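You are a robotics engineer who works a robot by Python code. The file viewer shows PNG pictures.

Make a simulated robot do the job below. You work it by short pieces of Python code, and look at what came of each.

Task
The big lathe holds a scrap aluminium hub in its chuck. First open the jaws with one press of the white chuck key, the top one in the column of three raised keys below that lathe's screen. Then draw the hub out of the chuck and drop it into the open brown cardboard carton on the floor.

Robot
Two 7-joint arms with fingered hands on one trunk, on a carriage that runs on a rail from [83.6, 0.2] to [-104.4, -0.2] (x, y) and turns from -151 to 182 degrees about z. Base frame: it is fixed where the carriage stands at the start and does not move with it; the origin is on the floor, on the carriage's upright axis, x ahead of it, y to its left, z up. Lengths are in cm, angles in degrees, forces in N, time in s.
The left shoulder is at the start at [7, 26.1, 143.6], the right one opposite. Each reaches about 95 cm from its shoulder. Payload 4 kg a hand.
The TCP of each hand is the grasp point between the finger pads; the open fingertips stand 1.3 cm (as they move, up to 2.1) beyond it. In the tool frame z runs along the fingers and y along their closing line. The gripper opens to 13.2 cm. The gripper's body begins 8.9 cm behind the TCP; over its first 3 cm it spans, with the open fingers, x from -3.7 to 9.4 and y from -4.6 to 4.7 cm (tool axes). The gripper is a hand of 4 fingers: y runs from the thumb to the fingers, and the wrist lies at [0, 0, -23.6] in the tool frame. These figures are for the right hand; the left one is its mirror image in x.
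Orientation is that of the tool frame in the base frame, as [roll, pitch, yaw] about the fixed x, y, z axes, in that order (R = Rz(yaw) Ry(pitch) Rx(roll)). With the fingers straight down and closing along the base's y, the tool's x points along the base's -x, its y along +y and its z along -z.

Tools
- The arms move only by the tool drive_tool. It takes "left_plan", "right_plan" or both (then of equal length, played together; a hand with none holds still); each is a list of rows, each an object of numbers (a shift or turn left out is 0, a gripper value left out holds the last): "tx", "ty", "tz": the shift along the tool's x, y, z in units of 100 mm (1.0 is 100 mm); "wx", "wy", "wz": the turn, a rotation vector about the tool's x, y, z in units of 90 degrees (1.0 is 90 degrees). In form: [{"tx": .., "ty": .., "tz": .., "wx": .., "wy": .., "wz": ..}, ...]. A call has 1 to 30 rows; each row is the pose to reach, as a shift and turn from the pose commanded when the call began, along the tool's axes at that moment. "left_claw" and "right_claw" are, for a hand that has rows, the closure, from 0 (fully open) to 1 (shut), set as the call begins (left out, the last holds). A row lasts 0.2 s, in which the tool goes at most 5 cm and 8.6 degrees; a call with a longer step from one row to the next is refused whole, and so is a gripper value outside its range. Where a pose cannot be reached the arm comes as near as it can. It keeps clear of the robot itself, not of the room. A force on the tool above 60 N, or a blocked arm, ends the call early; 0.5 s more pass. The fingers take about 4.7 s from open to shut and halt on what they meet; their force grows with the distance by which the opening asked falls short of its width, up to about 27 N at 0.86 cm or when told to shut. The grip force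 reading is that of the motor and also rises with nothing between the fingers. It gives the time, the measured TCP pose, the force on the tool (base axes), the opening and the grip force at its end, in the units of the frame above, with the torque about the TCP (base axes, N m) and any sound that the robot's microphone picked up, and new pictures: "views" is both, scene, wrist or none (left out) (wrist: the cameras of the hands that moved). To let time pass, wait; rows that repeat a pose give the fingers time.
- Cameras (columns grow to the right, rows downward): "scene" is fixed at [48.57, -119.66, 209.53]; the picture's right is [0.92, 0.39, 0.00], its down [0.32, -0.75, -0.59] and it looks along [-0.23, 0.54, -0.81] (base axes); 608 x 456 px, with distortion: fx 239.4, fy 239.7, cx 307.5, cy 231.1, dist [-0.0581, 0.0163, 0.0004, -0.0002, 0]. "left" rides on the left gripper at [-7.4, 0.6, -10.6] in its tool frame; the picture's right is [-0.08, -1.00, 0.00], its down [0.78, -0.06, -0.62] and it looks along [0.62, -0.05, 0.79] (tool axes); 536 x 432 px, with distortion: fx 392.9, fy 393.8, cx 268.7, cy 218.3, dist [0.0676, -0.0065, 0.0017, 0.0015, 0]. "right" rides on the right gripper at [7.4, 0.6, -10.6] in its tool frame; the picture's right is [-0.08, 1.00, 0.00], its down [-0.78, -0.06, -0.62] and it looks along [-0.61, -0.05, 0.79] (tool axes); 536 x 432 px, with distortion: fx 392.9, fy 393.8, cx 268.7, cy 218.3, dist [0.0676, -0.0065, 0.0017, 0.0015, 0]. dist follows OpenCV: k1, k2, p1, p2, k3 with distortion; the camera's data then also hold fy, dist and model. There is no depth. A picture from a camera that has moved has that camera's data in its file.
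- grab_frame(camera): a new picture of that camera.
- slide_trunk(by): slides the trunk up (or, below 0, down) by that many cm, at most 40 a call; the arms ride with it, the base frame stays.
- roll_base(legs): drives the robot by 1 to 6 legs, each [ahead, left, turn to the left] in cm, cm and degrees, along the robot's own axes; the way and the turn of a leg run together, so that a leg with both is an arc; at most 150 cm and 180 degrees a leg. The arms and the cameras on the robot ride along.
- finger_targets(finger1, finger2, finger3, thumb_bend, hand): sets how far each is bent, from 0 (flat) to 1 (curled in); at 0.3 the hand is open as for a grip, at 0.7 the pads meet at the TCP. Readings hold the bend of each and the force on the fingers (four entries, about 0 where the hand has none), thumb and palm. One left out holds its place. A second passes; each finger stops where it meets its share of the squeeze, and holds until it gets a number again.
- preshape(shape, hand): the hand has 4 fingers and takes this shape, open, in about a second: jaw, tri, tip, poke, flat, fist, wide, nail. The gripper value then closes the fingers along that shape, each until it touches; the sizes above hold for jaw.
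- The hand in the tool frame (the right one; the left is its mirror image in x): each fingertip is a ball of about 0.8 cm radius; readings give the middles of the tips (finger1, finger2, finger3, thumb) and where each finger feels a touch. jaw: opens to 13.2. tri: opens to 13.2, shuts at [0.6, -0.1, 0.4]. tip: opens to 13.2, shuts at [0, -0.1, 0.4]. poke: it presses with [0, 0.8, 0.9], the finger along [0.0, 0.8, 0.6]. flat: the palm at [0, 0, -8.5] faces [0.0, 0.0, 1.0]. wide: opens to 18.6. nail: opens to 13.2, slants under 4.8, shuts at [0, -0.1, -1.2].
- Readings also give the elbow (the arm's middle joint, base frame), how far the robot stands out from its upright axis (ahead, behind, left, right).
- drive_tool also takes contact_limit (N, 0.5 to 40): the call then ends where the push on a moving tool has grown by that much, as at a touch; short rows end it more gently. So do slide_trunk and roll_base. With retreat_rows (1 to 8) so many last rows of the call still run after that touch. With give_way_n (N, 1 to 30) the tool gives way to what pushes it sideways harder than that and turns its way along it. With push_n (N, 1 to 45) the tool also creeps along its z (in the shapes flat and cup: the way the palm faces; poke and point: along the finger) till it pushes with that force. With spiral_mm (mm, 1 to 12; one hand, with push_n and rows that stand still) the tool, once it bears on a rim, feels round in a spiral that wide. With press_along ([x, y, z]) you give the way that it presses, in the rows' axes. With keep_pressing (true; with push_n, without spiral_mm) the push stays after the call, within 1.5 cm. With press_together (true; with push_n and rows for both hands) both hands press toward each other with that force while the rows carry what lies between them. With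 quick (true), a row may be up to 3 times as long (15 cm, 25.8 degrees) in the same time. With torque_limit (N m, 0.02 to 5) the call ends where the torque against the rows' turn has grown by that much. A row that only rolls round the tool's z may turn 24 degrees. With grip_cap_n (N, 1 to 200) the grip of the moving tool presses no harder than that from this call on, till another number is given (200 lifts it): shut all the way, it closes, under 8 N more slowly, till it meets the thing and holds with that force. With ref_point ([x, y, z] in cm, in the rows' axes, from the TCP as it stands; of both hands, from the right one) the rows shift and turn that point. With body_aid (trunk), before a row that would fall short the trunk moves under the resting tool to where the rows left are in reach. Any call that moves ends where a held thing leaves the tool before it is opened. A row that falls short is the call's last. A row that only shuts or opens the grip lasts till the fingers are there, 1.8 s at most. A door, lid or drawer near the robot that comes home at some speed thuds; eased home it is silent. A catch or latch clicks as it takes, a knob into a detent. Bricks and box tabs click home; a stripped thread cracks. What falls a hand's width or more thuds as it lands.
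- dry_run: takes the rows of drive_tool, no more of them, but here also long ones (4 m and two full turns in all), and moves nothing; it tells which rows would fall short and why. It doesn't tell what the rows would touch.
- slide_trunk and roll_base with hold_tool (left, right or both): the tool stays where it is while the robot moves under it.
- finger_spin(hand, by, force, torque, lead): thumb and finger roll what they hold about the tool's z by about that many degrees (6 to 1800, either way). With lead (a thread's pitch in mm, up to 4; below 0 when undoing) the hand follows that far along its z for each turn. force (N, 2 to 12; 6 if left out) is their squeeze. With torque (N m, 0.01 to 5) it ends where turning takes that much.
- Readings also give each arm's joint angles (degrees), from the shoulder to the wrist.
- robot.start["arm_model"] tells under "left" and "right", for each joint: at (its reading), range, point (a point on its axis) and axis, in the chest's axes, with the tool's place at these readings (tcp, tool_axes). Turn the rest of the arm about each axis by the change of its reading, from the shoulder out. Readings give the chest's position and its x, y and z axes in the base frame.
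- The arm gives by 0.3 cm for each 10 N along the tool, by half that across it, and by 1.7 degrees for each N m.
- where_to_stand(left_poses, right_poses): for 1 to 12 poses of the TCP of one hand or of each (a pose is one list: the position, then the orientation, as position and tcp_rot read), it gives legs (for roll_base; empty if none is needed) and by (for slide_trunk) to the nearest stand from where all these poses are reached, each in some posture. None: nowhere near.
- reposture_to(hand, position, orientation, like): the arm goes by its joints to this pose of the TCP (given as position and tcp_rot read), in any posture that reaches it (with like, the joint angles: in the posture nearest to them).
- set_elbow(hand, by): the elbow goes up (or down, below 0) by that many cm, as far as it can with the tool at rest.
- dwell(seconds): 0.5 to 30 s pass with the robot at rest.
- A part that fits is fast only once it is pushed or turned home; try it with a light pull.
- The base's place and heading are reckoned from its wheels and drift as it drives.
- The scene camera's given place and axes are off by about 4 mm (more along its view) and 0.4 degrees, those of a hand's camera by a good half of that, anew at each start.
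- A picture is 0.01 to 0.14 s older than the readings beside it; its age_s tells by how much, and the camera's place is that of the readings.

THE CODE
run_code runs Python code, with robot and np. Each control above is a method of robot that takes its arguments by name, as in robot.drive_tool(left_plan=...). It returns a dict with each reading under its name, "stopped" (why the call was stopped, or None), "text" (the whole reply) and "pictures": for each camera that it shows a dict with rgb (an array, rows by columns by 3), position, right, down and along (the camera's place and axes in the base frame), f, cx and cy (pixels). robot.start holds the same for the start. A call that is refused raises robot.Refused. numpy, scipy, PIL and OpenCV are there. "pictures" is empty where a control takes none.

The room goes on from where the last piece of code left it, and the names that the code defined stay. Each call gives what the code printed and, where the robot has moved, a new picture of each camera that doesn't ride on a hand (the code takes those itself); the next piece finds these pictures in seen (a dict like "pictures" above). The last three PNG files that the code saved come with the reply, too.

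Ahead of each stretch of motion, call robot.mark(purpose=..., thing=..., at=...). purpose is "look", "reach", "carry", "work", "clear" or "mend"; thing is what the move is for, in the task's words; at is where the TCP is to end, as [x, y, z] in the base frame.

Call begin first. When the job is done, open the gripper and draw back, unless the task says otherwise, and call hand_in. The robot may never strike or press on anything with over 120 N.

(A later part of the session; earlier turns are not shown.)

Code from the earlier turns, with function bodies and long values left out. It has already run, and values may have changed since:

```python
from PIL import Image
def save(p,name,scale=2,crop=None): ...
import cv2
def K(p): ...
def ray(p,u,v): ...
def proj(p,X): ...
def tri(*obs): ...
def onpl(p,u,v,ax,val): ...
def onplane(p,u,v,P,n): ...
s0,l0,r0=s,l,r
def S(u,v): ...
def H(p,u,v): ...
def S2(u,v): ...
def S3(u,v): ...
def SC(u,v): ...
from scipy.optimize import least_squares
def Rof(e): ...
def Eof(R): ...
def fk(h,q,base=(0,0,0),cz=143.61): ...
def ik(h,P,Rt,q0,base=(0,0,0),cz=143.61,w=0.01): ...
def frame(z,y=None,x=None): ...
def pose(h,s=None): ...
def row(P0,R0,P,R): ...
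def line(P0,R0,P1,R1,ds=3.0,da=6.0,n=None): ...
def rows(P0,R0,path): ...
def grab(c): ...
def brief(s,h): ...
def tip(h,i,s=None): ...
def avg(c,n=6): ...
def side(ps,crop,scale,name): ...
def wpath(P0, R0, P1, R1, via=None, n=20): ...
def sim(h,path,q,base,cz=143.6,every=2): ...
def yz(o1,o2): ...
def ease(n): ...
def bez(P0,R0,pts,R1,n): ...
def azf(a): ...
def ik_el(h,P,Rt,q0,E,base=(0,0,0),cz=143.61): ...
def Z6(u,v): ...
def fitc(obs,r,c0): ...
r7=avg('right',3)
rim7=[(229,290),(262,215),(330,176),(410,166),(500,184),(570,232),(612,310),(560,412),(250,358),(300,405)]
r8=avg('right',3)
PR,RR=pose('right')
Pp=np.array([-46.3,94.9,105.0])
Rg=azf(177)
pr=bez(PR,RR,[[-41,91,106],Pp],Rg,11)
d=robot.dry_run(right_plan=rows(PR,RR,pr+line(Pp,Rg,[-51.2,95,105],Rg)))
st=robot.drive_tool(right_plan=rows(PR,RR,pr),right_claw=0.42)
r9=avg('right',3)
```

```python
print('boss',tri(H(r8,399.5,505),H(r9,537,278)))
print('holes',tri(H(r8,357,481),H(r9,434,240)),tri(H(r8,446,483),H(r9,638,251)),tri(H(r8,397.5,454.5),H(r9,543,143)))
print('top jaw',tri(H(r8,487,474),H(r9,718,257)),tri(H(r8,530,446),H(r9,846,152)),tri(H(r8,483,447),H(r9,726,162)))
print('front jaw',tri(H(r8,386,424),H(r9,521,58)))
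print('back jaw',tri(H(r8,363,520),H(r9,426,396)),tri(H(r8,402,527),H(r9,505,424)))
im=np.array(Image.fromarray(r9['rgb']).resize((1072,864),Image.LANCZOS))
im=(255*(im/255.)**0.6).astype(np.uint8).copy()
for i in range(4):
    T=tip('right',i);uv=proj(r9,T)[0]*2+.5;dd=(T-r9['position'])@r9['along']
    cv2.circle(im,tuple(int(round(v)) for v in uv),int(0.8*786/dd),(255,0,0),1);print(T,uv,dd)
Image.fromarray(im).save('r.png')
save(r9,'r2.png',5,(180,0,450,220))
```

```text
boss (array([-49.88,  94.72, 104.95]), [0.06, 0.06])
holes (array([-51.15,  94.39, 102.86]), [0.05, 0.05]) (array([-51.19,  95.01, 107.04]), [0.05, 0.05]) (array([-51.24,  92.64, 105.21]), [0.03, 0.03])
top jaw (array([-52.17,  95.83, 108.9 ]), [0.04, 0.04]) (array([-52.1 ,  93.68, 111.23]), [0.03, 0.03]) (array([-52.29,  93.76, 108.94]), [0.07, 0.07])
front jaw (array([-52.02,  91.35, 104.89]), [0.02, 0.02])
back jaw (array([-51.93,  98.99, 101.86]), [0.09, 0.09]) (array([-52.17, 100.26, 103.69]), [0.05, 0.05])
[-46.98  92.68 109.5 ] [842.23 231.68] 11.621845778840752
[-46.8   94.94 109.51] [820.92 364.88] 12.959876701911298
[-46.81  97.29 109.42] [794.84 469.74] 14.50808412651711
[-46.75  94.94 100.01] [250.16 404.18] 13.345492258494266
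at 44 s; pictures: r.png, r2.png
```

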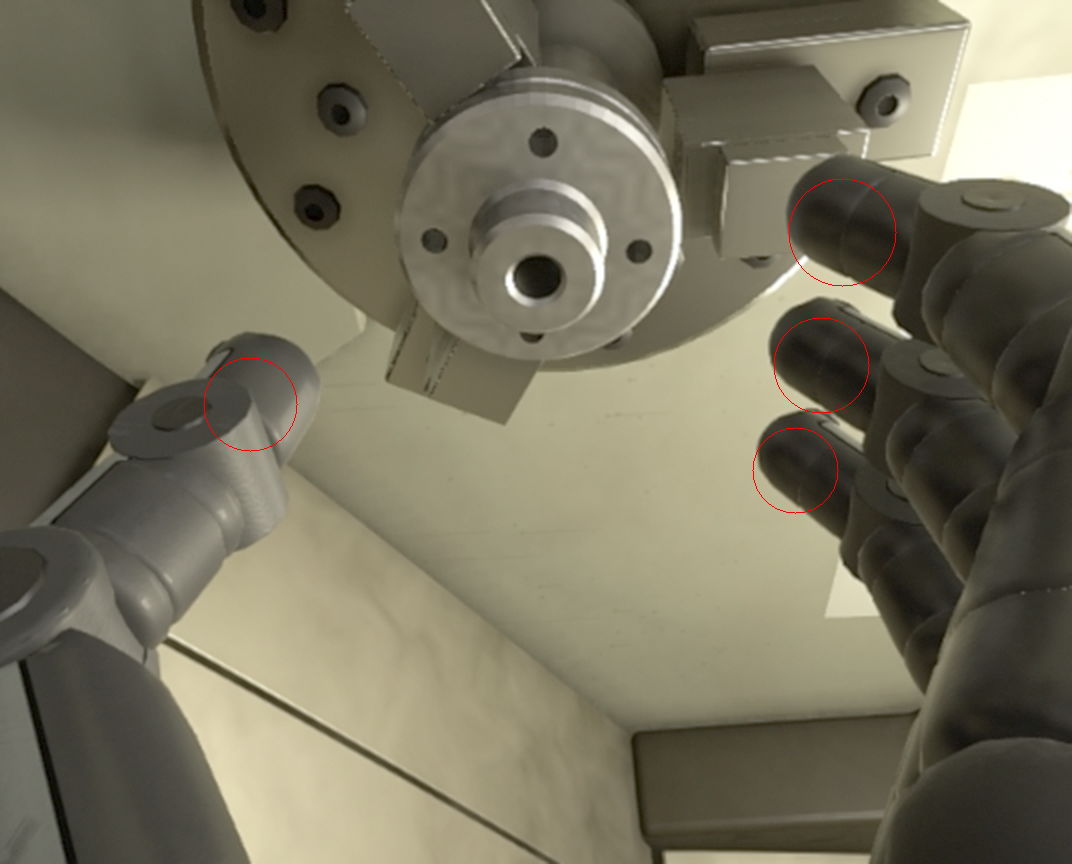

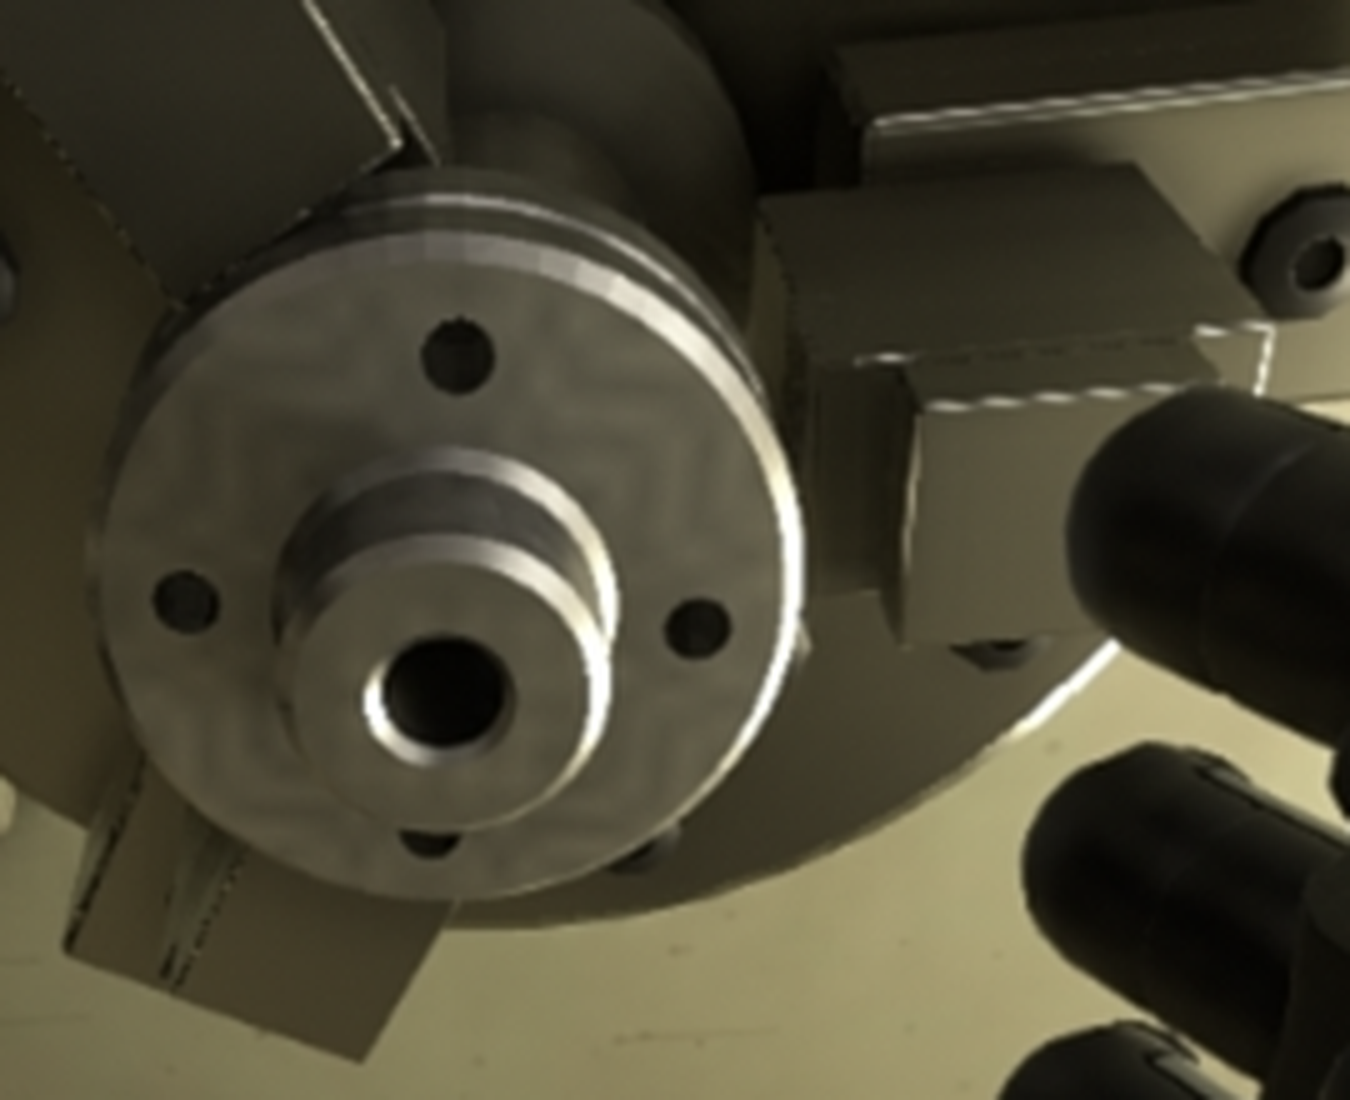

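```python
def gam(p,g=0.55):
    q=dict(p);q['rgb']=(255*(p['rgb']/255.)**g).astype(np.uint8);return q
# silhouette points of the rounded tips (2x pixel coordinates), refined on the strongest edge
from scipy.ndimage import map_coordinates,gaussian_filter
def edgepts(p,c,r,a0,a1):
    G=gaussian_filter(p['rgb'].astype(float).mean(2),0.6);out=[]
    for a in np.radians(np.linspace(a0,a1,9)):
        t=np.linspace(r-12,r+12,97);u=c[0]+t*np.cos(a);v=c[1]-t*np.sin(a)
        g=np.gradient(map_coordinates(G,[(v+.5)/2-.5,(u+.5)/2-.5],order=3));k=np.argmax(g);out.append((u[k],v[k]))
    return np.array(out)
E9=[edgepts(r9,(840,208),53,100,220),edgepts(r9,(817,345),48,100,220),edgepts(r9,(800,452),43,100,220),edgepts(r9,(270,381),49,-10,90)]
E7=[edgepts(r7,(1043,195),60,105,200),edgepts(r7,(997,336),52,100,200),edgepts(r7,(960,449),46,100,200),edgepts(r0,(110,396),53,0,100)]
T9=np.array(st['right_fingertips']);T7=np.array([[2.36,7.42,0.46],[0.07,7.46,0.5],[-2.3,7.38,0.53],[-0.02,-7.57,0.41]])
P9,R9=pose('right')
cpos=R9.T@(r9['position']-P9);cax=R9.T@np.stack([r9['right'],r9['down'],r9['along']],1);print(cpos,cax.T)
def cray(u,v):
    n=cv2.undistortPointsIter(np.array([[[(u+.5)/2-.5,(v+.5)/2-.5]]],float),K(r9),np.array(r9['dist']),None,None,(3,100,1e-9))[0,0]
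    d=np.r_[n,1];return d/np.linalg.norm(d)
for E,T in ((E9,T9),(E7,T7)):
    for e,t in zip(E,T):
        D=np.array([cray(*uv) for uv in e]);c=cax.T@(t-cpos)
        so=least_squares(lambda x:np.linalg.norm(np.cross(D,np.r_[x[:2],c[2]]),axis=1)-x[2],np.r_[c[:2],.8])
        so2=least_squares(lambda x:np.linalg.norm(np.cross(D,np.r_[x[:2],c[2]]),axis=1)-.8,c[:2])
        print(c,'fit',so.x,'diff',so.x[:2]-c[:2],'r=.8',so2.x-c[:2])
ims=[]
for p,E in ((r9,E9),(r7,E7)):
    im=np.array(Image.fromarray(gam(p)['rgb']).resize((1072,864),Image.LANCZOS)).copy()
    for e in E:
        for uv in e: cv2.circle(im,tuple(int(round(v)) for v in uv),2,(255,0,0),-1)
    ims.append(im[100:540])
Image.fromarray(np.vstack(ims)).save('r.png')
```

```text
[  7.38   0.58 -10.49] [[-0.08  1.   -0.  ]
 [-0.79 -0.06 -0.62]
 [-0.61 -0.05  0.79]]
[ 4.43 -2.99 11.62] fit [ 4.42 -3.29  0.77] diff [-0.01 -0.3 ] r=.8 [ 0.03 -0.29]
[ 4.62 -1.18 12.96] fit [ 4.54 -1.49  0.75] diff [-0.08 -0.31] r=.8 [-0.01 -0.29]
[ 4.7   0.59 14.51] fit [4.8  0.28 0.76] diff [ 0.1  -0.31] r=.8 [ 0.14 -0.29]
[-4.85 -0.56 13.35] fit [-4.63 -0.84  0.9 ] diff [ 0.22 -0.29] r=.8 [ 0.3  -0.35]
[ 7.2  -3.21 11.39] fit [ 7.25 -3.4   0.83] diff [ 0.05 -0.19] r=.8 [ 0.01 -0.2 ]
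[ 7.42 -1.44 12.82] fit [ 7.36 -1.64  0.77] diff [-0.05 -0.2 ] r=.8 [-0.02 -0.19]
[ 7.52  0.41 14.3 ] fit [7.59 0.15 0.79] diff [ 0.07 -0.26] r=.8 [ 0.07 -0.25]
[-7.56 -0.38 13.52] fit [-7.34 -0.69  0.89] diff [ 0.22 -0.31] r=.8 [ 0.29 -0.38]
at 44 s; pictures: r.png
```

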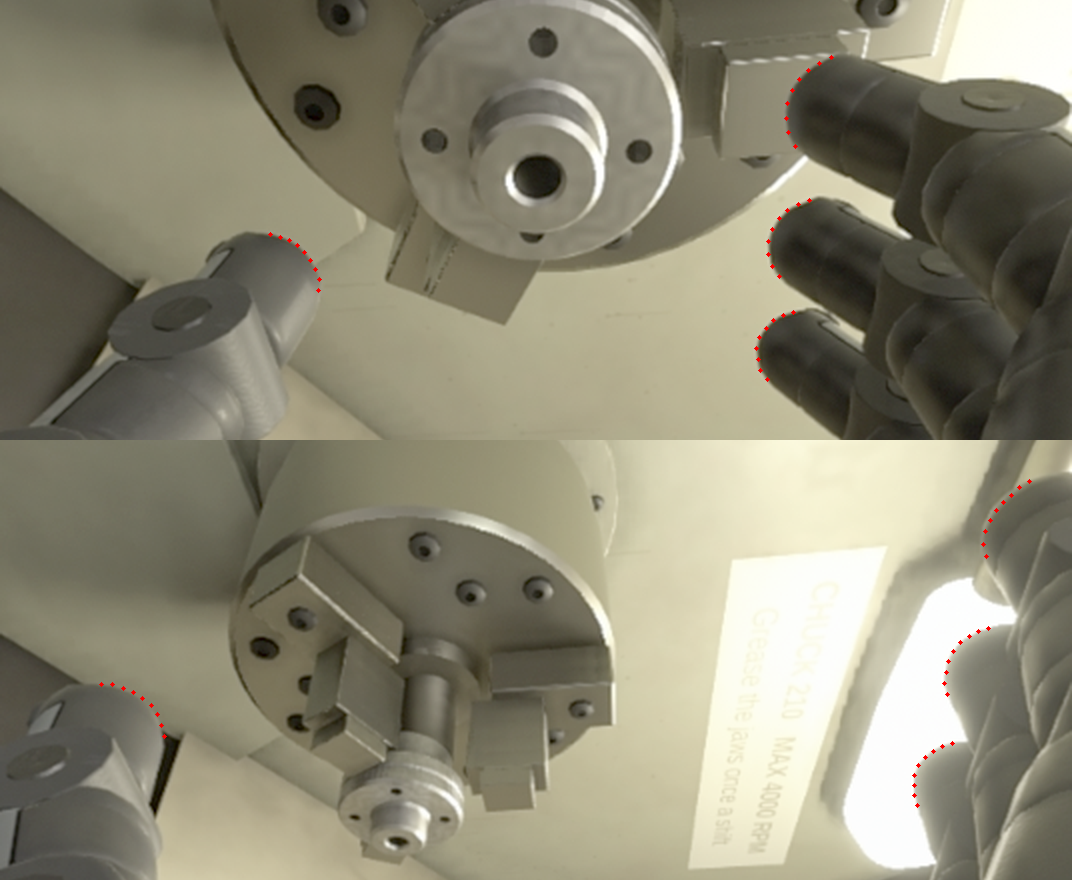

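```python
Pg=np.array([-51.3,94.8,104.85])
robot.mark(purpose='reach',thing='scrap aluminium hub',at=Pg.tolist())
st=robot.finger_targets(hand='right',finger1=0.52,finger2=0.22,finger3=0.52)
print(st['right_fingertips'],st['right_bend'])
T=np.array(st['right_fingertips']);assert T[1,1]>7.8 and 3.4<T[0,1]<4.3 and abs(T[0,2]-.5)<.3
PR,RR=pose('right')
pr=[(PR+(Pg-PR)*u,RR) for u in (.25,.5,.68,.78,.85,.9,.95,1)]
st=robot.drive_tool(right_plan=rows(PR,RR,pr),contact_limit=4)
brief(st,'right');print([tip('right',i) for i in range(4)])
r10=avg('right',3);save(gam(r10,.7),'r.png')
```

```text
[[2.34, 3.83, 0.58], [0.04, 7.16, 0.54], [-2.28, 3.72, 0.61], [0.01, -4.85, 0.38]] [0.52, 0.32, 0.52, 0.47]
Traceback (most recent call last):
  File "code25", line 6, in <module>
    T=np.array(st['right_fingertips']);assert T[1,1]>7.8 and 3.4<T[0,1]<4.3 and abs(T[0,2]-.5)<.3
                                              ^^^^^^^^^^^^^^^^^^^^^^^^^^^^^^^^^^^^^^^^^^^^^^^^^^^
AssertionError
at 45 s; pictures: scene
```

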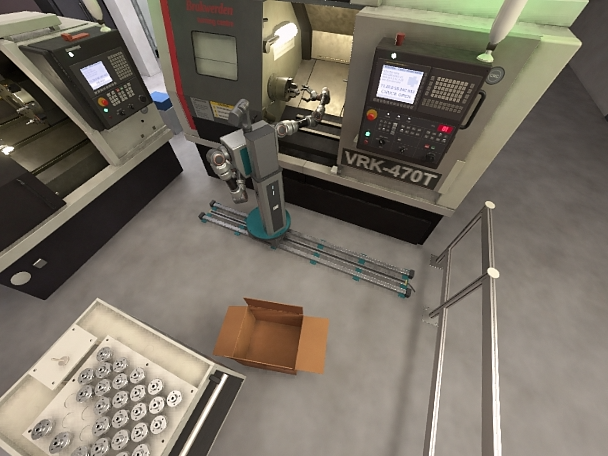

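```python
g=robot.grab_frame(camera='right');print(g['text']);save(gam(g['pictures']['right'],.7),'r.png')
```

```text
taken
at 45 s; pictures: r.png
```

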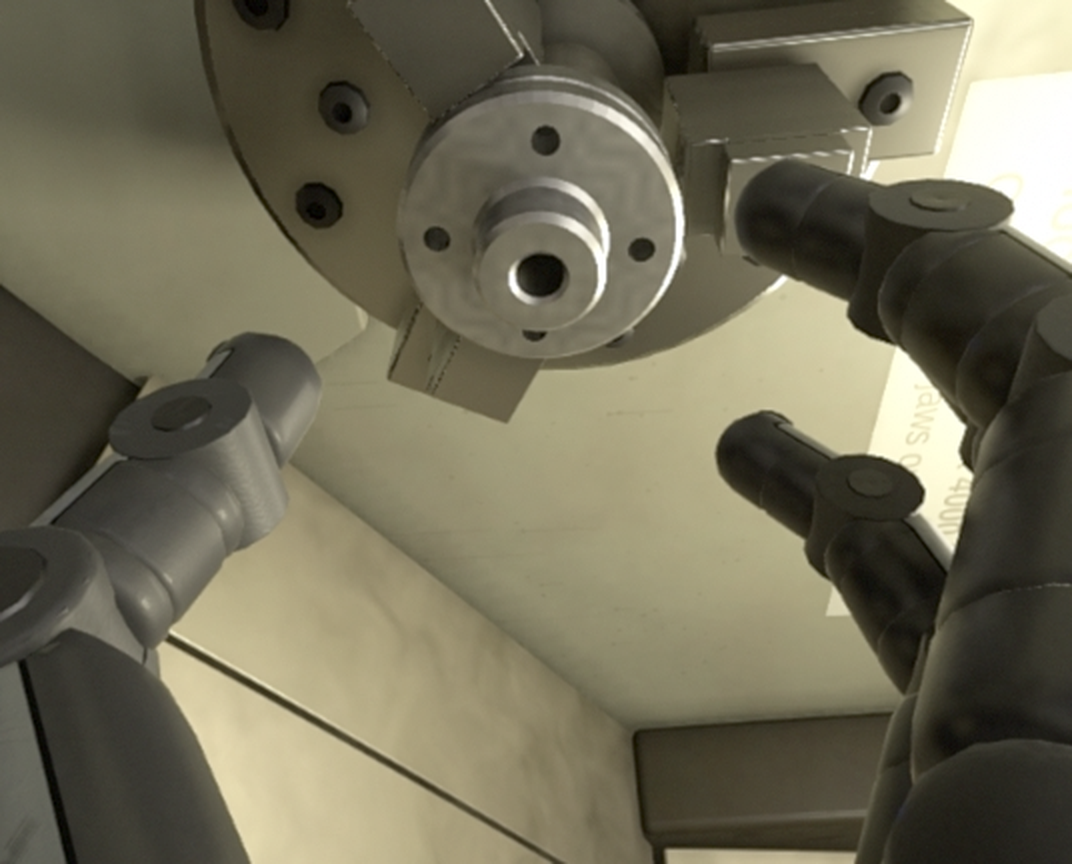

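```python
PR,RR=pose('right');print(PR)
pr=[(PR+(Pg-PR)*u,RR) for u in (.25,.5,.68,.78,.85,.9,.95,1)]
st=robot.drive_tool(right_plan=rows(PR,RR,pr),contact_limit=4)
brief(st,'right');print([tip('right',i) for i in range(4)],st['right_bend'])
r10=avg('right',3);save(gam(r10,.7),'r.png')
```

```text
[-46.37  94.92 104.83]
stopped: None t 47.6
  position [-51.37, 94.76, 104.98]
  tcp_rot [90.0, 0.0, -93.0]
  force [0.8, -0.5, -0.2]
  ft_torque [-0.01, -0.02, -0.05]
  finger_gap 7.42
  grasp_force 0.0
  finger forces [0.0, 0.0, 0.0, 0.1, 0.1, 0.0]
  joint angles [-6.3, 77.1, 44.0, 54.1, 139.0, -72.6, -68.5]
  elbow [-21.69, 60.07, 100.89]
 base [-41.99, -0.46, 153.8] chest [-41.99, -0.12, 107.46]
{"right joints allow a turn about the tool's z of": [250.0, -110.0]}
[array([-52.07,  92.45, 108.81]), array([-51.6 ,  94.7 , 113.16]), array([-51.86,  97.07, 108.7 ]), array([-51.75,  94.77, 100.13])] [0.52, 0.22, 0.52, 0.46]
at 48 s; pictures: scene, r.png
```

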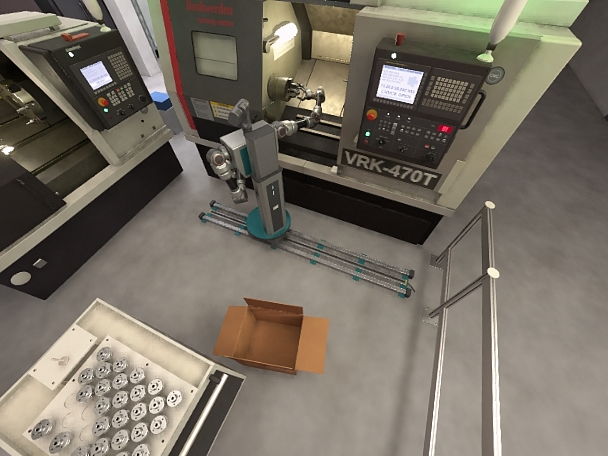

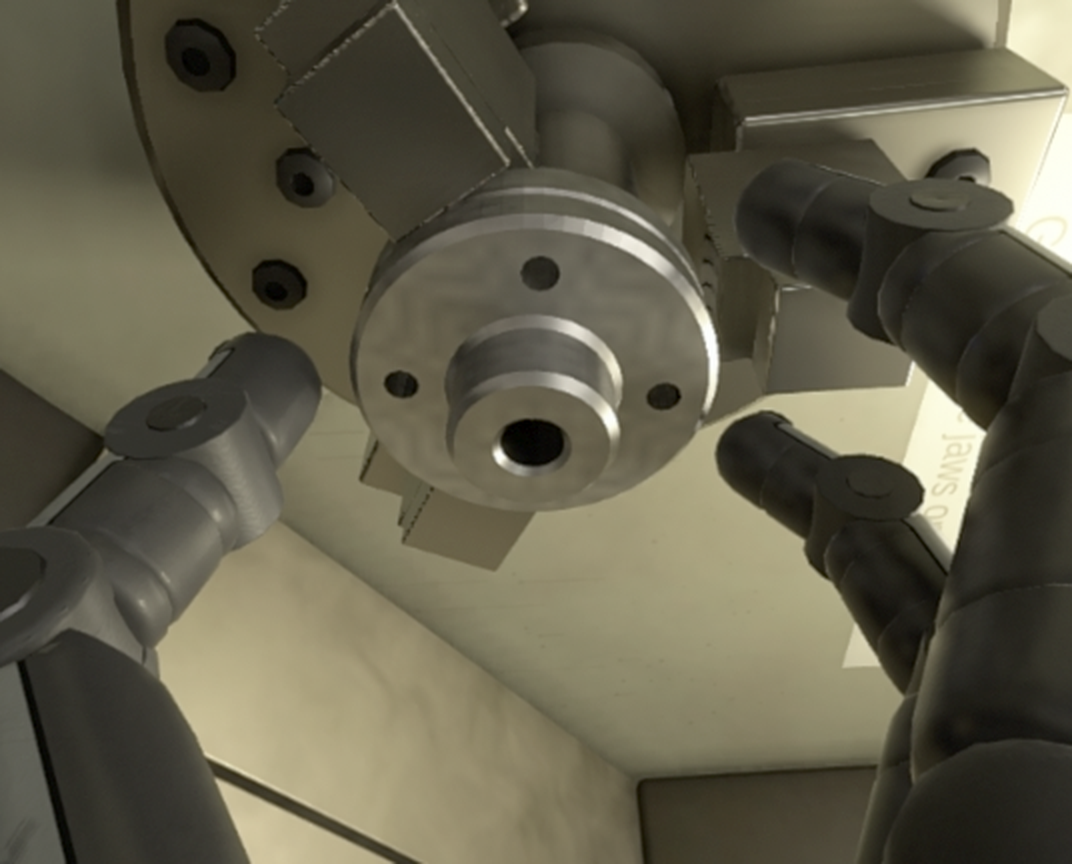

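```python
h1=tri(H(r8,357,481),H(r9,434,240),H(r10,401,383));h2=tri(H(r8,446,483),H(r9,638,251),H(r10,663,396));h3=tri(H(r8,397.5,454.5),H(r9,543,143),H(r10,540,273))
print(h1,h2,h3);Cf=(h1[0]+h2[0])/2;print(Cf)
assert -51.4<Cf[0]<-50.9 and abs(Cf[1]-94.7)<.25
robot.mark(purpose='reach',thing='scrap aluminium hub',at=st['right_position'])
st=robot.finger_targets(hand='right',finger1=0.7,finger3=0.7,thumb_bend=0.7)
print(st['text'])
r11=avg('right',3);save(gam(r11,.7),'r.png')
```

```text
(array([-51.15,  94.35, 102.87]), [0.06, 0.06, 0.07]) (array([-51.19,  94.97, 107.04]), [0.07, 0.05, 0.06]) (array([-51.22,  92.6 , 105.21]), [0.04, 0.04, 0.05])
[-51.17  94.66 104.96]
clock: 48.7
left_position: [-72.92, 5.04, 57.66]
left_tcp_rot: [-180.0, 0.0, -26.3]
left_force: [0.1, 0.4, -0.4]
left_mean force: [-0.05, 0.1, 0.19]
left_ft_torque: [0.03, 0.04, 0.03]
left_finger_gap: 13.17
left_grasp_force: 0.0
left_shape: jaw
left_bend: [0.3, 0.3, 0.3, 0.3]
left_finger forces: [0.1, 0.0, 0.0, 0.0, 0.0, 0.0]
left_fingertips: [[-2.29, 7.42, 0.51], [-0.08, 7.45, 0.48], [2.33, 7.4, 0.48], [0.06, -7.58, 0.37]]
left_joint angles: [-14.8, -5.7, -38.4, 121.9, -14.7, -112.9, 120.9]
left_elbow: [-51.22, -18.05, 71.3]
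right_position: [-51.07, 94.87, 104.92]
right_tcp_rot: [90.0, 0.0, -93.1]
right_force: [4.9, -0.9, 0.0]
right_mean force: [1.9, -0.15, -0.16]
right_ft_torque: [0.02, 0.0, 0.0]
right_finger_gap: 5.29
right_grasp_force: 15.5
right_shape: fingers
right_bend: [0.55, 0.22, 0.55, 0.62]
right_finger forces: [6.8, 0.1, 7.0, 0.0, 17.1, 0.0]
right_fingertips: [[2.27, 3.16, 0.92], [0.07, 8.18, 0.23], [-2.27, 3.08, 0.88], [0.02, -3.26, 0.73]]
right_touch: [[1.84, 2.73, 1.0], -, [-1.88, 2.71, 0.87], [-0.02, -2.48, 0.71]]
right_joint angles: [-6.6, 77.0, 44.4, 54.0, 138.8, -72.8, -68.5]
right_elbow: [-21.95, 60.08, 101.1]
trunk travel left (down, up): [-55.3, 38.7]
robot x, y, heading: [-41.99, -0.46, 153.8]
stands out: [80.0, 136.8, 48.1, 96.2]
chest position: [-41.87, -0.01, 107.61]
chest axes: [[-0.8963, 0.4434, 0.0004], [-0.4434, -0.8963, 0.0008], [0.0007, 0.0005, 1.0]]
at 49 s; pictures: scene, r.png
```

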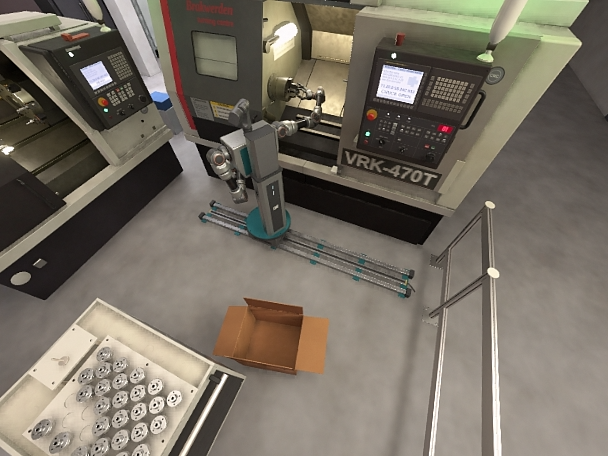

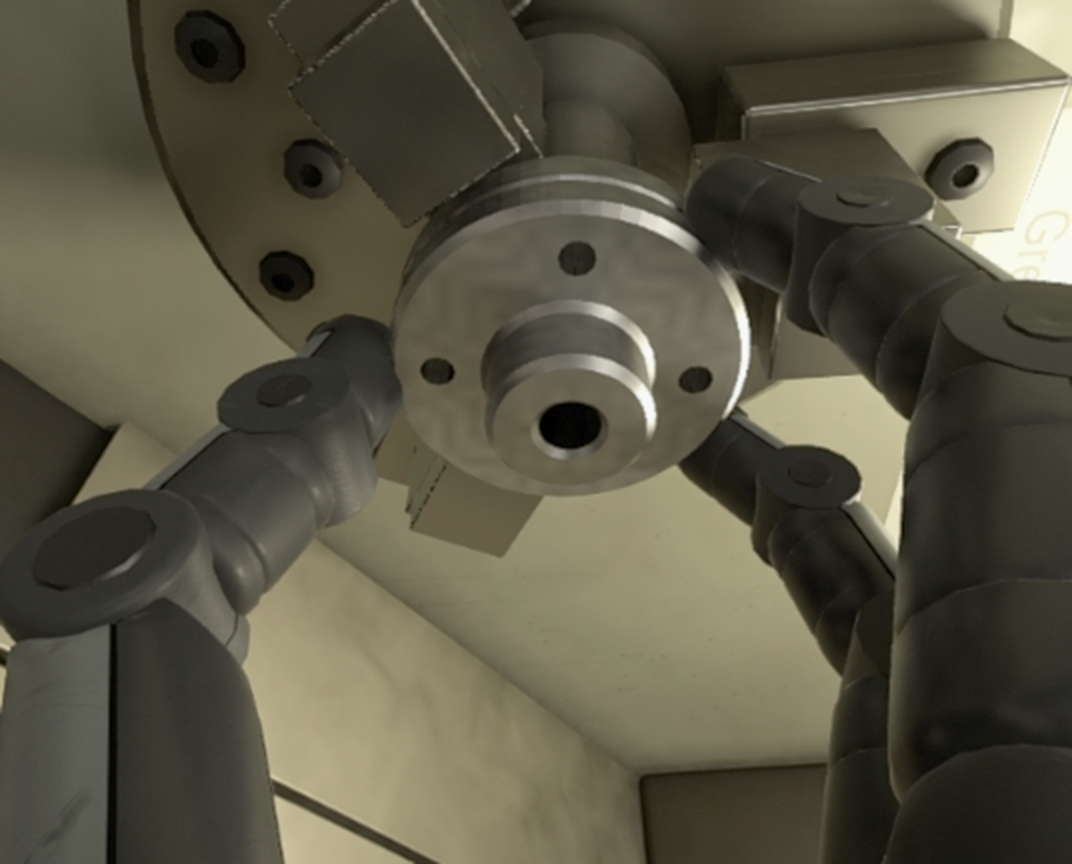

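```python
PR,RR=pose('right')
robot.mark(purpose='work',thing='scrap aluminium hub',at=(PR+[5.5,0,0]).tolist())
pr=[(PR+[d,0,0],RR) for d in (.3,.7,1.2,1.7,2.2,2.7,3.2,3.7,4.2,4.7,5.2,5.7)]
st=robot.drive_tool(right_plan=rows(PR,RR,pr),contact_limit=15)
brief(st,'right');print(st['right_fingertips'],st['right_bend'])
r12=avg('right',3);save(gam(r12,.7),'r.png')
```

```text
stopped: None t 52.1
  position [-45.64, 94.77, 105.03]
  tcp_rot [90.0, 0.0, -93.0]
  force [-0.1, -0.6, 0.1]
  ft_torque [0.0, -0.06, 0.0]
  finger_gap 5.25
  grasp_force 15.4
  finger forces [7.3, 0.0, 7.4, 0.1, 16.2, 0.1]
  joint angles [-9.5, 75.7, 55.9, 49.8, 133.0, -81.6, -67.7]
  elbow [-21.22, 59.87, 100.42]
 base [-41.99, -0.46, 153.8] chest [-42.07, -0.18, 107.57]
{'right_touch': [[1.95, 2.77, 1.0], None, [-1.88, 2.69, 0.89], [-0.04, -2.48, 0.67]], "right joints allow a turn about the tool's z of": [250.0, -110.0]}
[[2.27, 3.16, 0.92], [0.07, 8.18, 0.23], [-2.31, 3.08, 1.04], [0.02, -3.26, 0.73]] [0.55, 0.22, 0.55, 0.62]
at 52 s; pictures: scene, r.png
```

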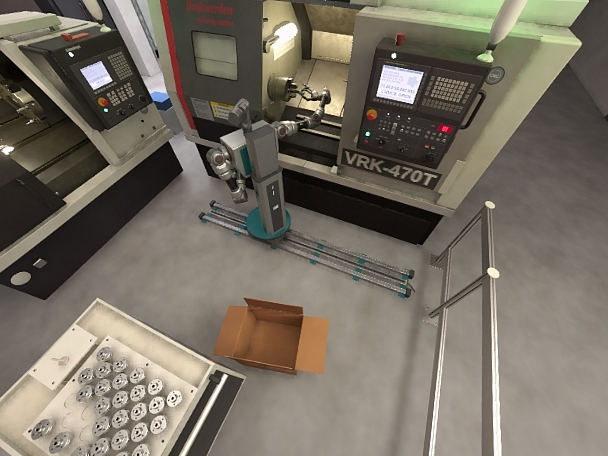

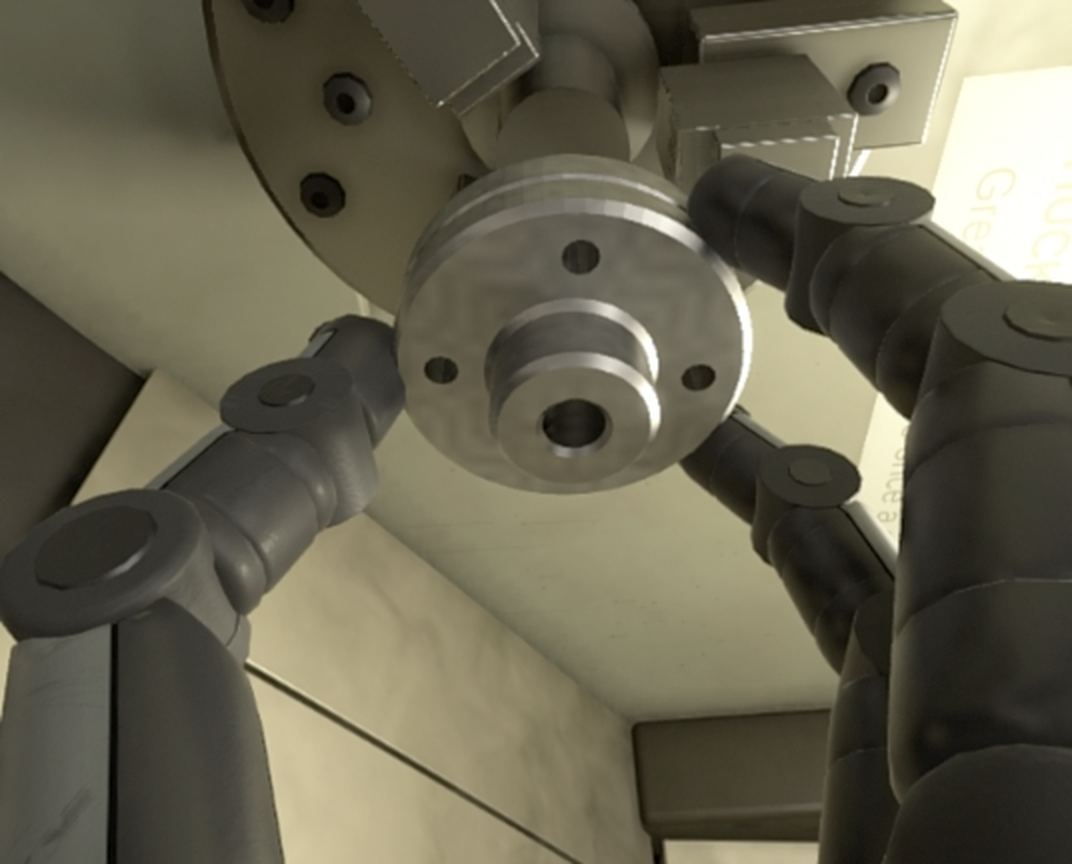

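```python
for x in (-53,-54,-55,-56,-59.5): 
    X=np.array([x,94.7,105.5]);print(x,proj(r12,X)[0]*2+.5,'px per cm',786/((X-r12['position'])@r12['along']))
side([gam(r9,.7),gam(r11,.7),gam(r12,.7)],(215,0,365,130),3,'r.png')
s12=avg('scene');save(s12,'s.png',12,(260,65,340,125))
for z in (75,85,95): print('cart',z,onpl(s12,245,377,2,z),onpl(s12,98,298,2,z))
print('other lathe',onpl(s12,183,171,2,0),onpl(s12,45,299,2,0))
print('fence',onpl(s12,430,317,2,0))
```

```text
-53 [558.62 194.23] px per cm 42.96624290981827
-54 [557.72 176.29] px per cm 41.26692396716265
-55 [556.89 159.68] px per cm 39.69690754524576
-56 [556.13 144.25] px per cm 38.24197644654289
-59.5 [553.83  97.89] px per cm 33.89409372130887
cart 75 [  16.82 -123.15   75.  ] [ -85.18 -124.5    75.  ]
cart 85 [  19.18 -122.89   85.  ] [ -75.24 -124.14   85.  ]
cart 95 [  21.54 -122.63   95.  ] [ -65.3  -123.78   95.  ]
other lathe [-204.51   45.48    0.  ] [-205.77 -148.56   -0.  ]
fence [123.63 -23.35   0.  ]
at 52 s; pictures: r.png, s.png
```

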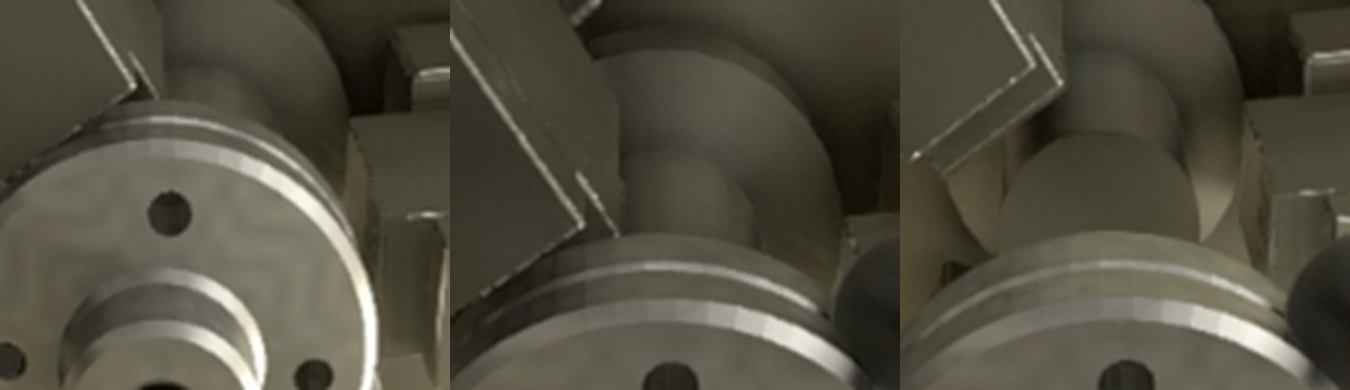

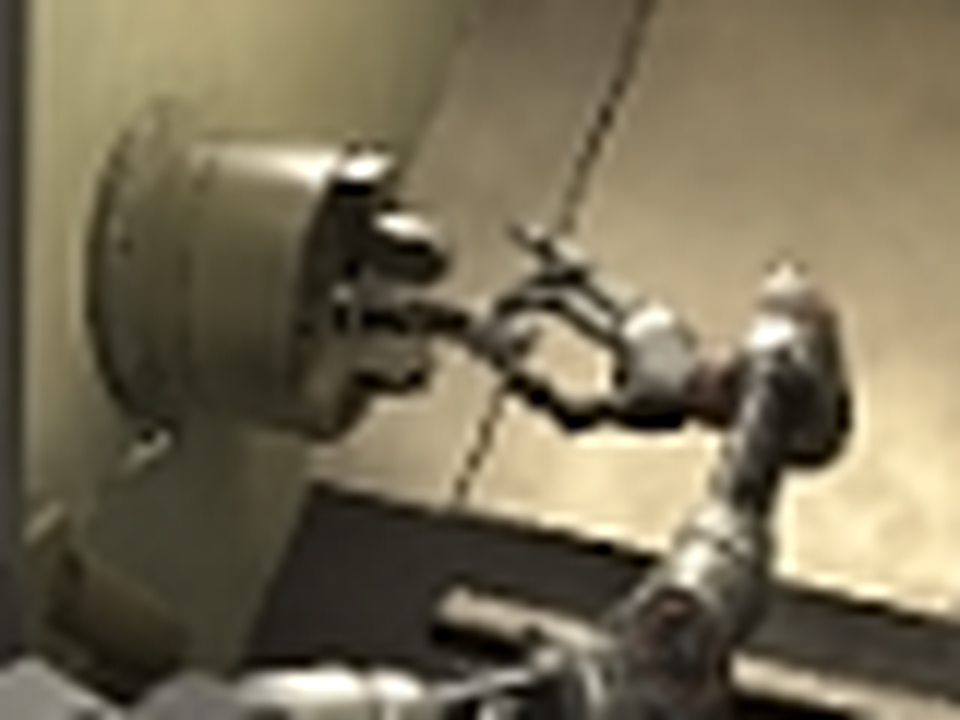

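```python
boxes=dict(post=([8,41,0],[110,200,180]),panel=([24,17.5,112],[80,42,172]),sill=([-140,41,0],[110,56,67]),door=([-140,41,0],[-62,46,190]),handle=([-71,36,80],[-65,42,115]),stop=([3,40,60],[10,48,75]),cart=([-90,-200,0],[22,-121,95]))
def bd(X,b): return np.linalg.norm(np.maximum(0,np.maximum(np.array(b[0])-X,X-np.array(b[1]))),axis=1)
def spheres(h,q,base,cz):
    P,R,p,a=fk(h,q,base,cz);S_=[]
    for t in np.linspace(0,1,6): S_+=[(p[1]+(p[3]-p[1])*t,6.5,'upper'),(p[3]+(p[5]-p[3])*t,6,'fore')]
    S_+=[(p[3],8,'elbow'),(p[5]+6*a[5],5.5,'wrist'),(p[5]-6*a[5],5.5,'wrist')]
    sg=1 if h=='right' else -1
    for v,r_ in (([0,0,-12],5),([7.4*sg,0,-10.6],3),([0,0,1],5),([0,7,-3],4),([0,-6,-3],3)): S_.append((P+R@np.array(v),r_,'hand'))
    return S_
def clear(h,q,base,cz):
    S_=spheres(h,q,base,cz);X=np.array([s[0] for s in S_]);r_=np.array([s[1] for s in S_]);out={}
    for k,b in boxes.items():
        d=bd(X,b)-r_;i=d.argmin();out[k]=(round(float(d[i]),1),S_[i][2])
    return out
def worst(L): return {k:min(l[k] for l in L) for k in L[0]}
PR,RR=pose('right');b0=(-42.1,0,153.8)
for Pc,az in (([-50,62,98],168),([-52,60,94],165),([-52,59,92],165),([-52,61,92],160),([-50,66,104],168)):
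    pr=bez(PR,RR,[[-43,80,104],Pc],azf(az),14);q=np.array(st['right_joint angles']);L=[]
    for P,R in pr: q,e=ik('right',P,R,q,b0,107.5);L.append(clear('right',q,b0,107.5))
    p=fk('right',q,b0,107.5)[2]
    print(Pc,q.round(),'el',p[3],'wr',p[5],worst(L))
    for x0 in (-42,-48): print('   turn',x0,worst([clear('right',q,(x0,0,t),107.5) for t in np.arange(150,-30,-3)]))
ql=np.array(st['left_joint angles'])
for x0 in (-42,-48): print('left',worst([clear('left',ql,(x0,0,t),107.5) for t in np.arange(154,-40,-3)]))
```

```text
[-50, 62, 98] [-55.  26.  75. 144. 118. -35. -40.] el [-5.33 32.33 88.25] wr [-26.81  57.31  97.93] {'post': (7.9, 'elbow'), 'panel': (29.7, 'elbow'), 'sill': (6.8, 'elbow'), 'door': (14.7, 'hand'), 'handle': (19.7, 'hand'), 'stop': (8.9, 'elbow'), 'cart': (141.5, 'upper')}
   turn -42 {'post': (-4.3, 'wrist'), 'panel': (5.7, 'hand'), 'sill': (16.0, 'elbow'), 'door': (17.7, 'hand'), 'handle': (22.7, 'hand'), 'stop': (9.8, 'elbow'), 'cart': (51.6, 'wrist')}
   turn -48 {'post': (0.1, 'wrist'), 'panel': (10.3, 'hand'), 'sill': (16.0, 'elbow'), 'door': (14.2, 'hand'), 'handle': (19.2, 'hand'), 'stop': (12.7, 'elbow'), 'cart': (51.6, 'wrist')}
[-52, 60, 94] [-66.  29.  67. 144. 131. -19. -60.] el [-2.68 32.92 93.76] wr [-28.72  55.17  93.1 ] {'post': (5.2, 'elbow'), 'panel': (24.2, 'elbow'), 'sill': (6.6, 'elbow'), 'door': (12.6, 'hand'), 'handle': (17.6, 'hand'), 'stop': (9.0, 'elbow'), 'cart': (141.5, 'upper')}
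   turn -42 {'post': (-2.2, 'hand'), 'panel': (10.0, 'hand'), 'sill': (15.4, 'wrist'), 'door': (15.6, 'hand'), 'handle': (20.6, 'hand'), 'stop': (7.4, 'wrist'), 'cart': (54.9, 'hand')}
   turn -48 {'post': (2.6, 'hand'), 'panel': (14.0, 'hand'), 'sill': (15.4, 'wrist'), 'door': (12.2, 'hand'), 'handle': (17.2, 'hand'), 'stop': (8.4, 'wrist'), 'cart': (54.9, 'hand')}
[-52, 59, 92] [-66.  28.  63. 144. 133. -19. -66.] el [-2.66 31.94 93.37] wr [-28.81  53.95  91.12] {'post': (5.8, 'elbow'), 'panel': (24.4, 'elbow'), 'sill': (6.5, 'elbow'), 'door': (11.7, 'hand'), 'handle': (16.6, 'hand'), 'stop': (9.1, 'elbow'), 'cart': (141.5, 'upper')}
   turn -42 {'post': (-1.1, 'hand'), 'panel': (12.2, 'hand'), 'sill': (13.1, 'wrist'), 'door': (14.6, 'hand'), 'handle': (19.6, 'hand'), 'stop': (5.4, 'wrist'), 'cart': (56.0, 'hand')}
   turn -48 {'post': (3.6, 'hand'), 'panel': (16.1, 'hand'), 'sill': (13.1, 'wrist'), 'door': (11.2, 'hand'), 'handle': (16.1, 'hand'), 'stop': (7.2, 'wrist'), 'cart': (56.0, 'hand')}
[-52, 61, 92] [-66.  29.  61. 144. 127. -13. -61.] el [-2.76 32.65 93.44] wr [-29.22  54.29  90.75] {'post': (5.5, 'elbow'), 'panel': (24.5, 'elbow'), 'sill': (6.6, 'elbow'), 'door': (13.6, 'hand'), 'handle': (18.6, 'hand'), 'stop': (9.1, 'elbow'), 'cart': (141.5, 'upper')}
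   turn -42 {'post': (-3.2, 'hand'), 'panel': (11.5, 'hand'), 'sill': (13.0, 'wrist'), 'door': (16.5, 'hand'), 'handle': (21.5, 'hand'), 'stop': (5.2, 'wrist'), 'cart': (53.8, 'hand')}
   turn -48 {'post': (1.5, 'hand'), 'panel': (14.9, 'hand'), 'sill': (13.0, 'wrist'), 'door': (13.3, 'hand'), 'handle': (17.8, 'hand'), 'stop': (6.7, 'wrist'), 'cart': (53.8, 'hand')}
[-50, 66, 104] [-36.  32.  80. 140. 106. -52. -22.] el [-11.66  38.77  82.74] wr [-26.88  61.09 104.  ] {'post': (11.8, 'elbow'), 'panel': (38.0, 'elbow'), 'sill': (7.9, 'elbow'), 'door': (18.0, 'hand'), 'handle': (23.0, 'hand'), 'stop': (8.6, 'elbow'), 'cart': (141.5, 'upper')}
   turn -42 {'post': (-5.5, 'wrist'), 'panel': (-1.0, 'hand'), 'sill': (8.3, 'elbow'), 'door': (20.8, 'hand'), 'handle': (25.1, 'upper'), 'stop': (5.4, 'elbow'), 'cart': (47.4, 'wrist')}
   turn -48 {'post': (-4.6, 'wrist'), 'panel': (4.7, 'hand'), 'sill': (8.3, 'elbow'), 'door': (17.7, 'hand'), 'handle': (19.5, 'upper'), 'stop': (9.4, 'elbow'), 'cart': (47.4, 'wrist')}
left {'post': (23.1, 'wrist'), 'panel': (38.2, 'upper'), 'sill': (-0.2, 'hand'), 'door': (4.1, 'hand'), 'handle': (1.2, 'wrist'), 'stop': (18.7, 'hand'), 'cart': (94.6, 'elbow')}
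left {'post': (27.9, 'hand'), 'panel': (43.4, 'wrist'), 'sill': (-0.2, 'hand'), 'door': (1.8, 'wrist'), 'handle': (-1.7, 'wrist'), 'stop': (23.3, 'hand'), 'cart': (94.6, 'elbow')}
at 52 s; pictures: none, as the robot has not moved
```

```python
A_=onpl(*SC(370,182),2,27);B_=onpl(*SC(757,245),2,27);u_=(B_-A_)/np.linalg.norm(B_-A_)
print('flap',onplane(*SC(340,124),A_,u_),onplane(*SC(753,189),B_,u_))
for z in (30,35,40,45): print(z,onpl(*SC(340,124),2,z),np.linalg.norm(onpl(*SC(340,124),2,z)-A_),onpl(*SC(753,189),2,z),np.linalg.norm(onpl(*SC(753,189),2,z)-B_))
def W(b,v): return Rof([0,0,b[2]])@np.array(v,float)+[b[0],b[1],0]
PL,RL=pose('left');PR,RR=pose('right')
PL2=W(b0,[25,9,59]);RL2=Rof([0,0,-35])@RL
pl=bez(PL,RL,[PL2],RL2,12);ql=sim('left',pl,np.array(st['left_joint angles']),b0,107.5,every=6)
print('left',worst([clear('left',ql,(-42,0,t),107.5) for t in np.arange(154,-40,-3)]))
Pi=np.array([-42,70,111.]);Ri=azf(170)
pr=bez(PR,RR,[[-43,88,106],Pi],Ri,12);qi=sim('right',pr,np.array(st['right_joint angles']),b0,107.5,every=6)
print(robot.dry_run(left_plan=rows(PL,RL,pl),right_plan=rows(PR,RR,pr))['text'])
for th,Pc,az in ((100,[-42,51,118],165),(95,[-42,51,116],165),(100,[-45,52,116],165),(105,[-45,53,120],165)):
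    q=qi;L=[]
    for t in np.linspace(153,th,12): q,e=ik('right',Pi,Ri,q,(-42.1,0,t),107.5);L.append(clear('right',q,(-42.1,0,t),107.5))
    b=(-42.1,0,th)
    for P,R in bez(Pi,Ri,[Pc],azf(az),8): q,e=ik('right',P,R,q,b,107.5);L.append(clear('right',q,b,107.5))
    p=fk('right',q,b,107.5)[2];print(th,Pc,q.round(),p[3],p[5],worst(L))
    print('   turn',worst([clear('right',q,(-42,0,t),107.5) for t in np.arange(th,-30,-3)]))
```

```text
flap [-18.25 -81.24  42.97] [ 24.07 -71.66  46.76]
30 [-23.45 -78.25  30.  ] 7.174035102523062 [ 21.55 -66.72  30.  ] 5.96598678204278
35 [-21.45 -79.4   35.  ] 9.041884288790978 [ 22.3  -68.19  35.  ] 8.73287331115729
40 [-19.44 -80.55  40.  ] 13.14354141744284 [ 23.06 -69.67  40.  ] 13.130629723672296
45 [-17.44 -81.71  45.  ] 18.01271240409624 [ 23.81 -71.14  45.  ] 18.00122441107544
5 q [ -15.   -0.  -44.  126.  -12. -115.  111.] e0.00 el [-52. -22.  71.] wr [-71.   4.  82.] tcp [-71.   4.  58.]
11 q [ -18.    1.  -47.  129.  -14. -115.   95.] e0.00 el [-51. -23.  71.] wr [-69.   3.  83.] tcp [-69.   3.  59.]
left {'post': (27.3, 'wrist'), 'panel': (38.2, 'upper'), 'sill': (4.5, 'hand'), 'door': (8.2, 'wrist'), 'handle': (5.3, 'wrist'), 'stop': (23.7, 'hand'), 'cart': (89.8, 'elbow')}
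5 q [-27.  53.  84.  97. 121. -74. -41.] e0.00 el [-15.  51.  90.] wr [-20.  80. 108.] tcp [-43.  82. 108.]
11 q [-32.  40.  97. 125. 119. -69. -22.] e0.00 el [-12.  44.  85.] wr [-19.  66. 111.] tcp [-42.  70. 111.]
every row is in reach
left fingertips at the last pose, as now bent (base frame): [[-76.1, 1.5, 58.5], [-75.0, -0.5, 58.5], [-73.9, -2.5, 58.5], [-61.9, 6.7, 58.7]]
right fingertips at the last pose, as now bent (base frame): [[-43.3, 68.0, 114.2], [-42.2, 70.1, 119.2], [-42.6, 72.5, 114.1], [-42.7, 70.2, 107.8]]
100 [-42, 51, 118] [ 54.  48. -28. 142.  72. -43.  23.] [ 4.9  38.25 94.38] [-19.17  44.89 118.  ] {'post': (-5.3, 'elbow'), 'panel': (12.8, 'elbow'), 'sill': (10.6, 'elbow'), 'door': (14.7, 'hand'), 'handle': (19.1, 'hand'), 'stop': (8.0, 'elbow'), 'cart': (126.5, 'upper')}
   turn {'post': (-3.9, 'elbow'), 'panel': (7.0, 'wrist'), 'sill': (19.5, 'elbow'), 'door': (14.8, 'hand'), 'handle': (19.2, 'hand'), 'stop': (11.5, 'elbow'), 'cart': (52.4, 'elbow')}
95 [-42, 51, 116] [ 53.  40. -31. 139.  71. -44.  17.] [ 3.78 36.35 91.88] [-19.17  44.89 116.  ] {'post': (-4.1, 'elbow'), 'panel': (15.5, 'elbow'), 'sill': (10.6, 'elbow'), 'door': (14.7, 'hand'), 'handle': (18.9, 'hand'), 'stop': (8.0, 'elbow'), 'cart': (124.3, 'upper')}
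   turn {'post': (-1.8, 'elbow'), 'panel': (6.8, 'wrist'), 'sill': (17.3, 'elbow'), 'door': (14.8, 'hand'), 'handle': (19.0, 'hand'), 'stop': (9.3, 'elbow'), 'cart': (54.7, 'elbow')}
100 [-45, 52, 116] [ 52.  42. -31. 140.  65. -45.  23.] [ 1.45 39.55 91.88] [-22.17  45.89 116.  ] {'post': (-5.3, 'elbow'), 'panel': (12.8, 'elbow'), 'sill': (10.6, 'elbow'), 'door': (12.2, 'hand'), 'handle': (16.6, 'hand'), 'stop': (8.0, 'elbow'), 'cart': (126.5, 'upper')}
   turn {'post': (-2.2, 'elbow'), 'panel': (7.4, 'wrist'), 'sill': (16.9, 'elbow'), 'door': (12.3, 'hand'), 'handle': (16.7, 'hand'), 'stop': (9.0, 'elbow'), 'cart': (54.3, 'elbow')}
105 [-45, 53, 120] [ 56.  49. -27. 141.  68. -45.  27.] [ 1.69 42.54 95.65] [-22.17  46.89 120.  ] {'post': (-4.7, 'elbow'), 'panel': (14.5, 'elbow'), 'sill': (10.6, 'elbow'), 'door': (12.6, 'hand'), 'handle': (17.7, 'hand'), 'stop': (8.0, 'elbow'), 'cart': (128.6, 'upper')}
   turn {'post': (-4.2, 'elbow'), 'panel': (6.6, 'wrist'), 'sill': (20.7, 'elbow'), 'door': (12.7, 'hand'), 'handle': (17.8, 'hand'), 'stop': (12.7, 'elbow'), 'cart': (52.0, 'elbow')}
at 52 s; pictures: scene
```

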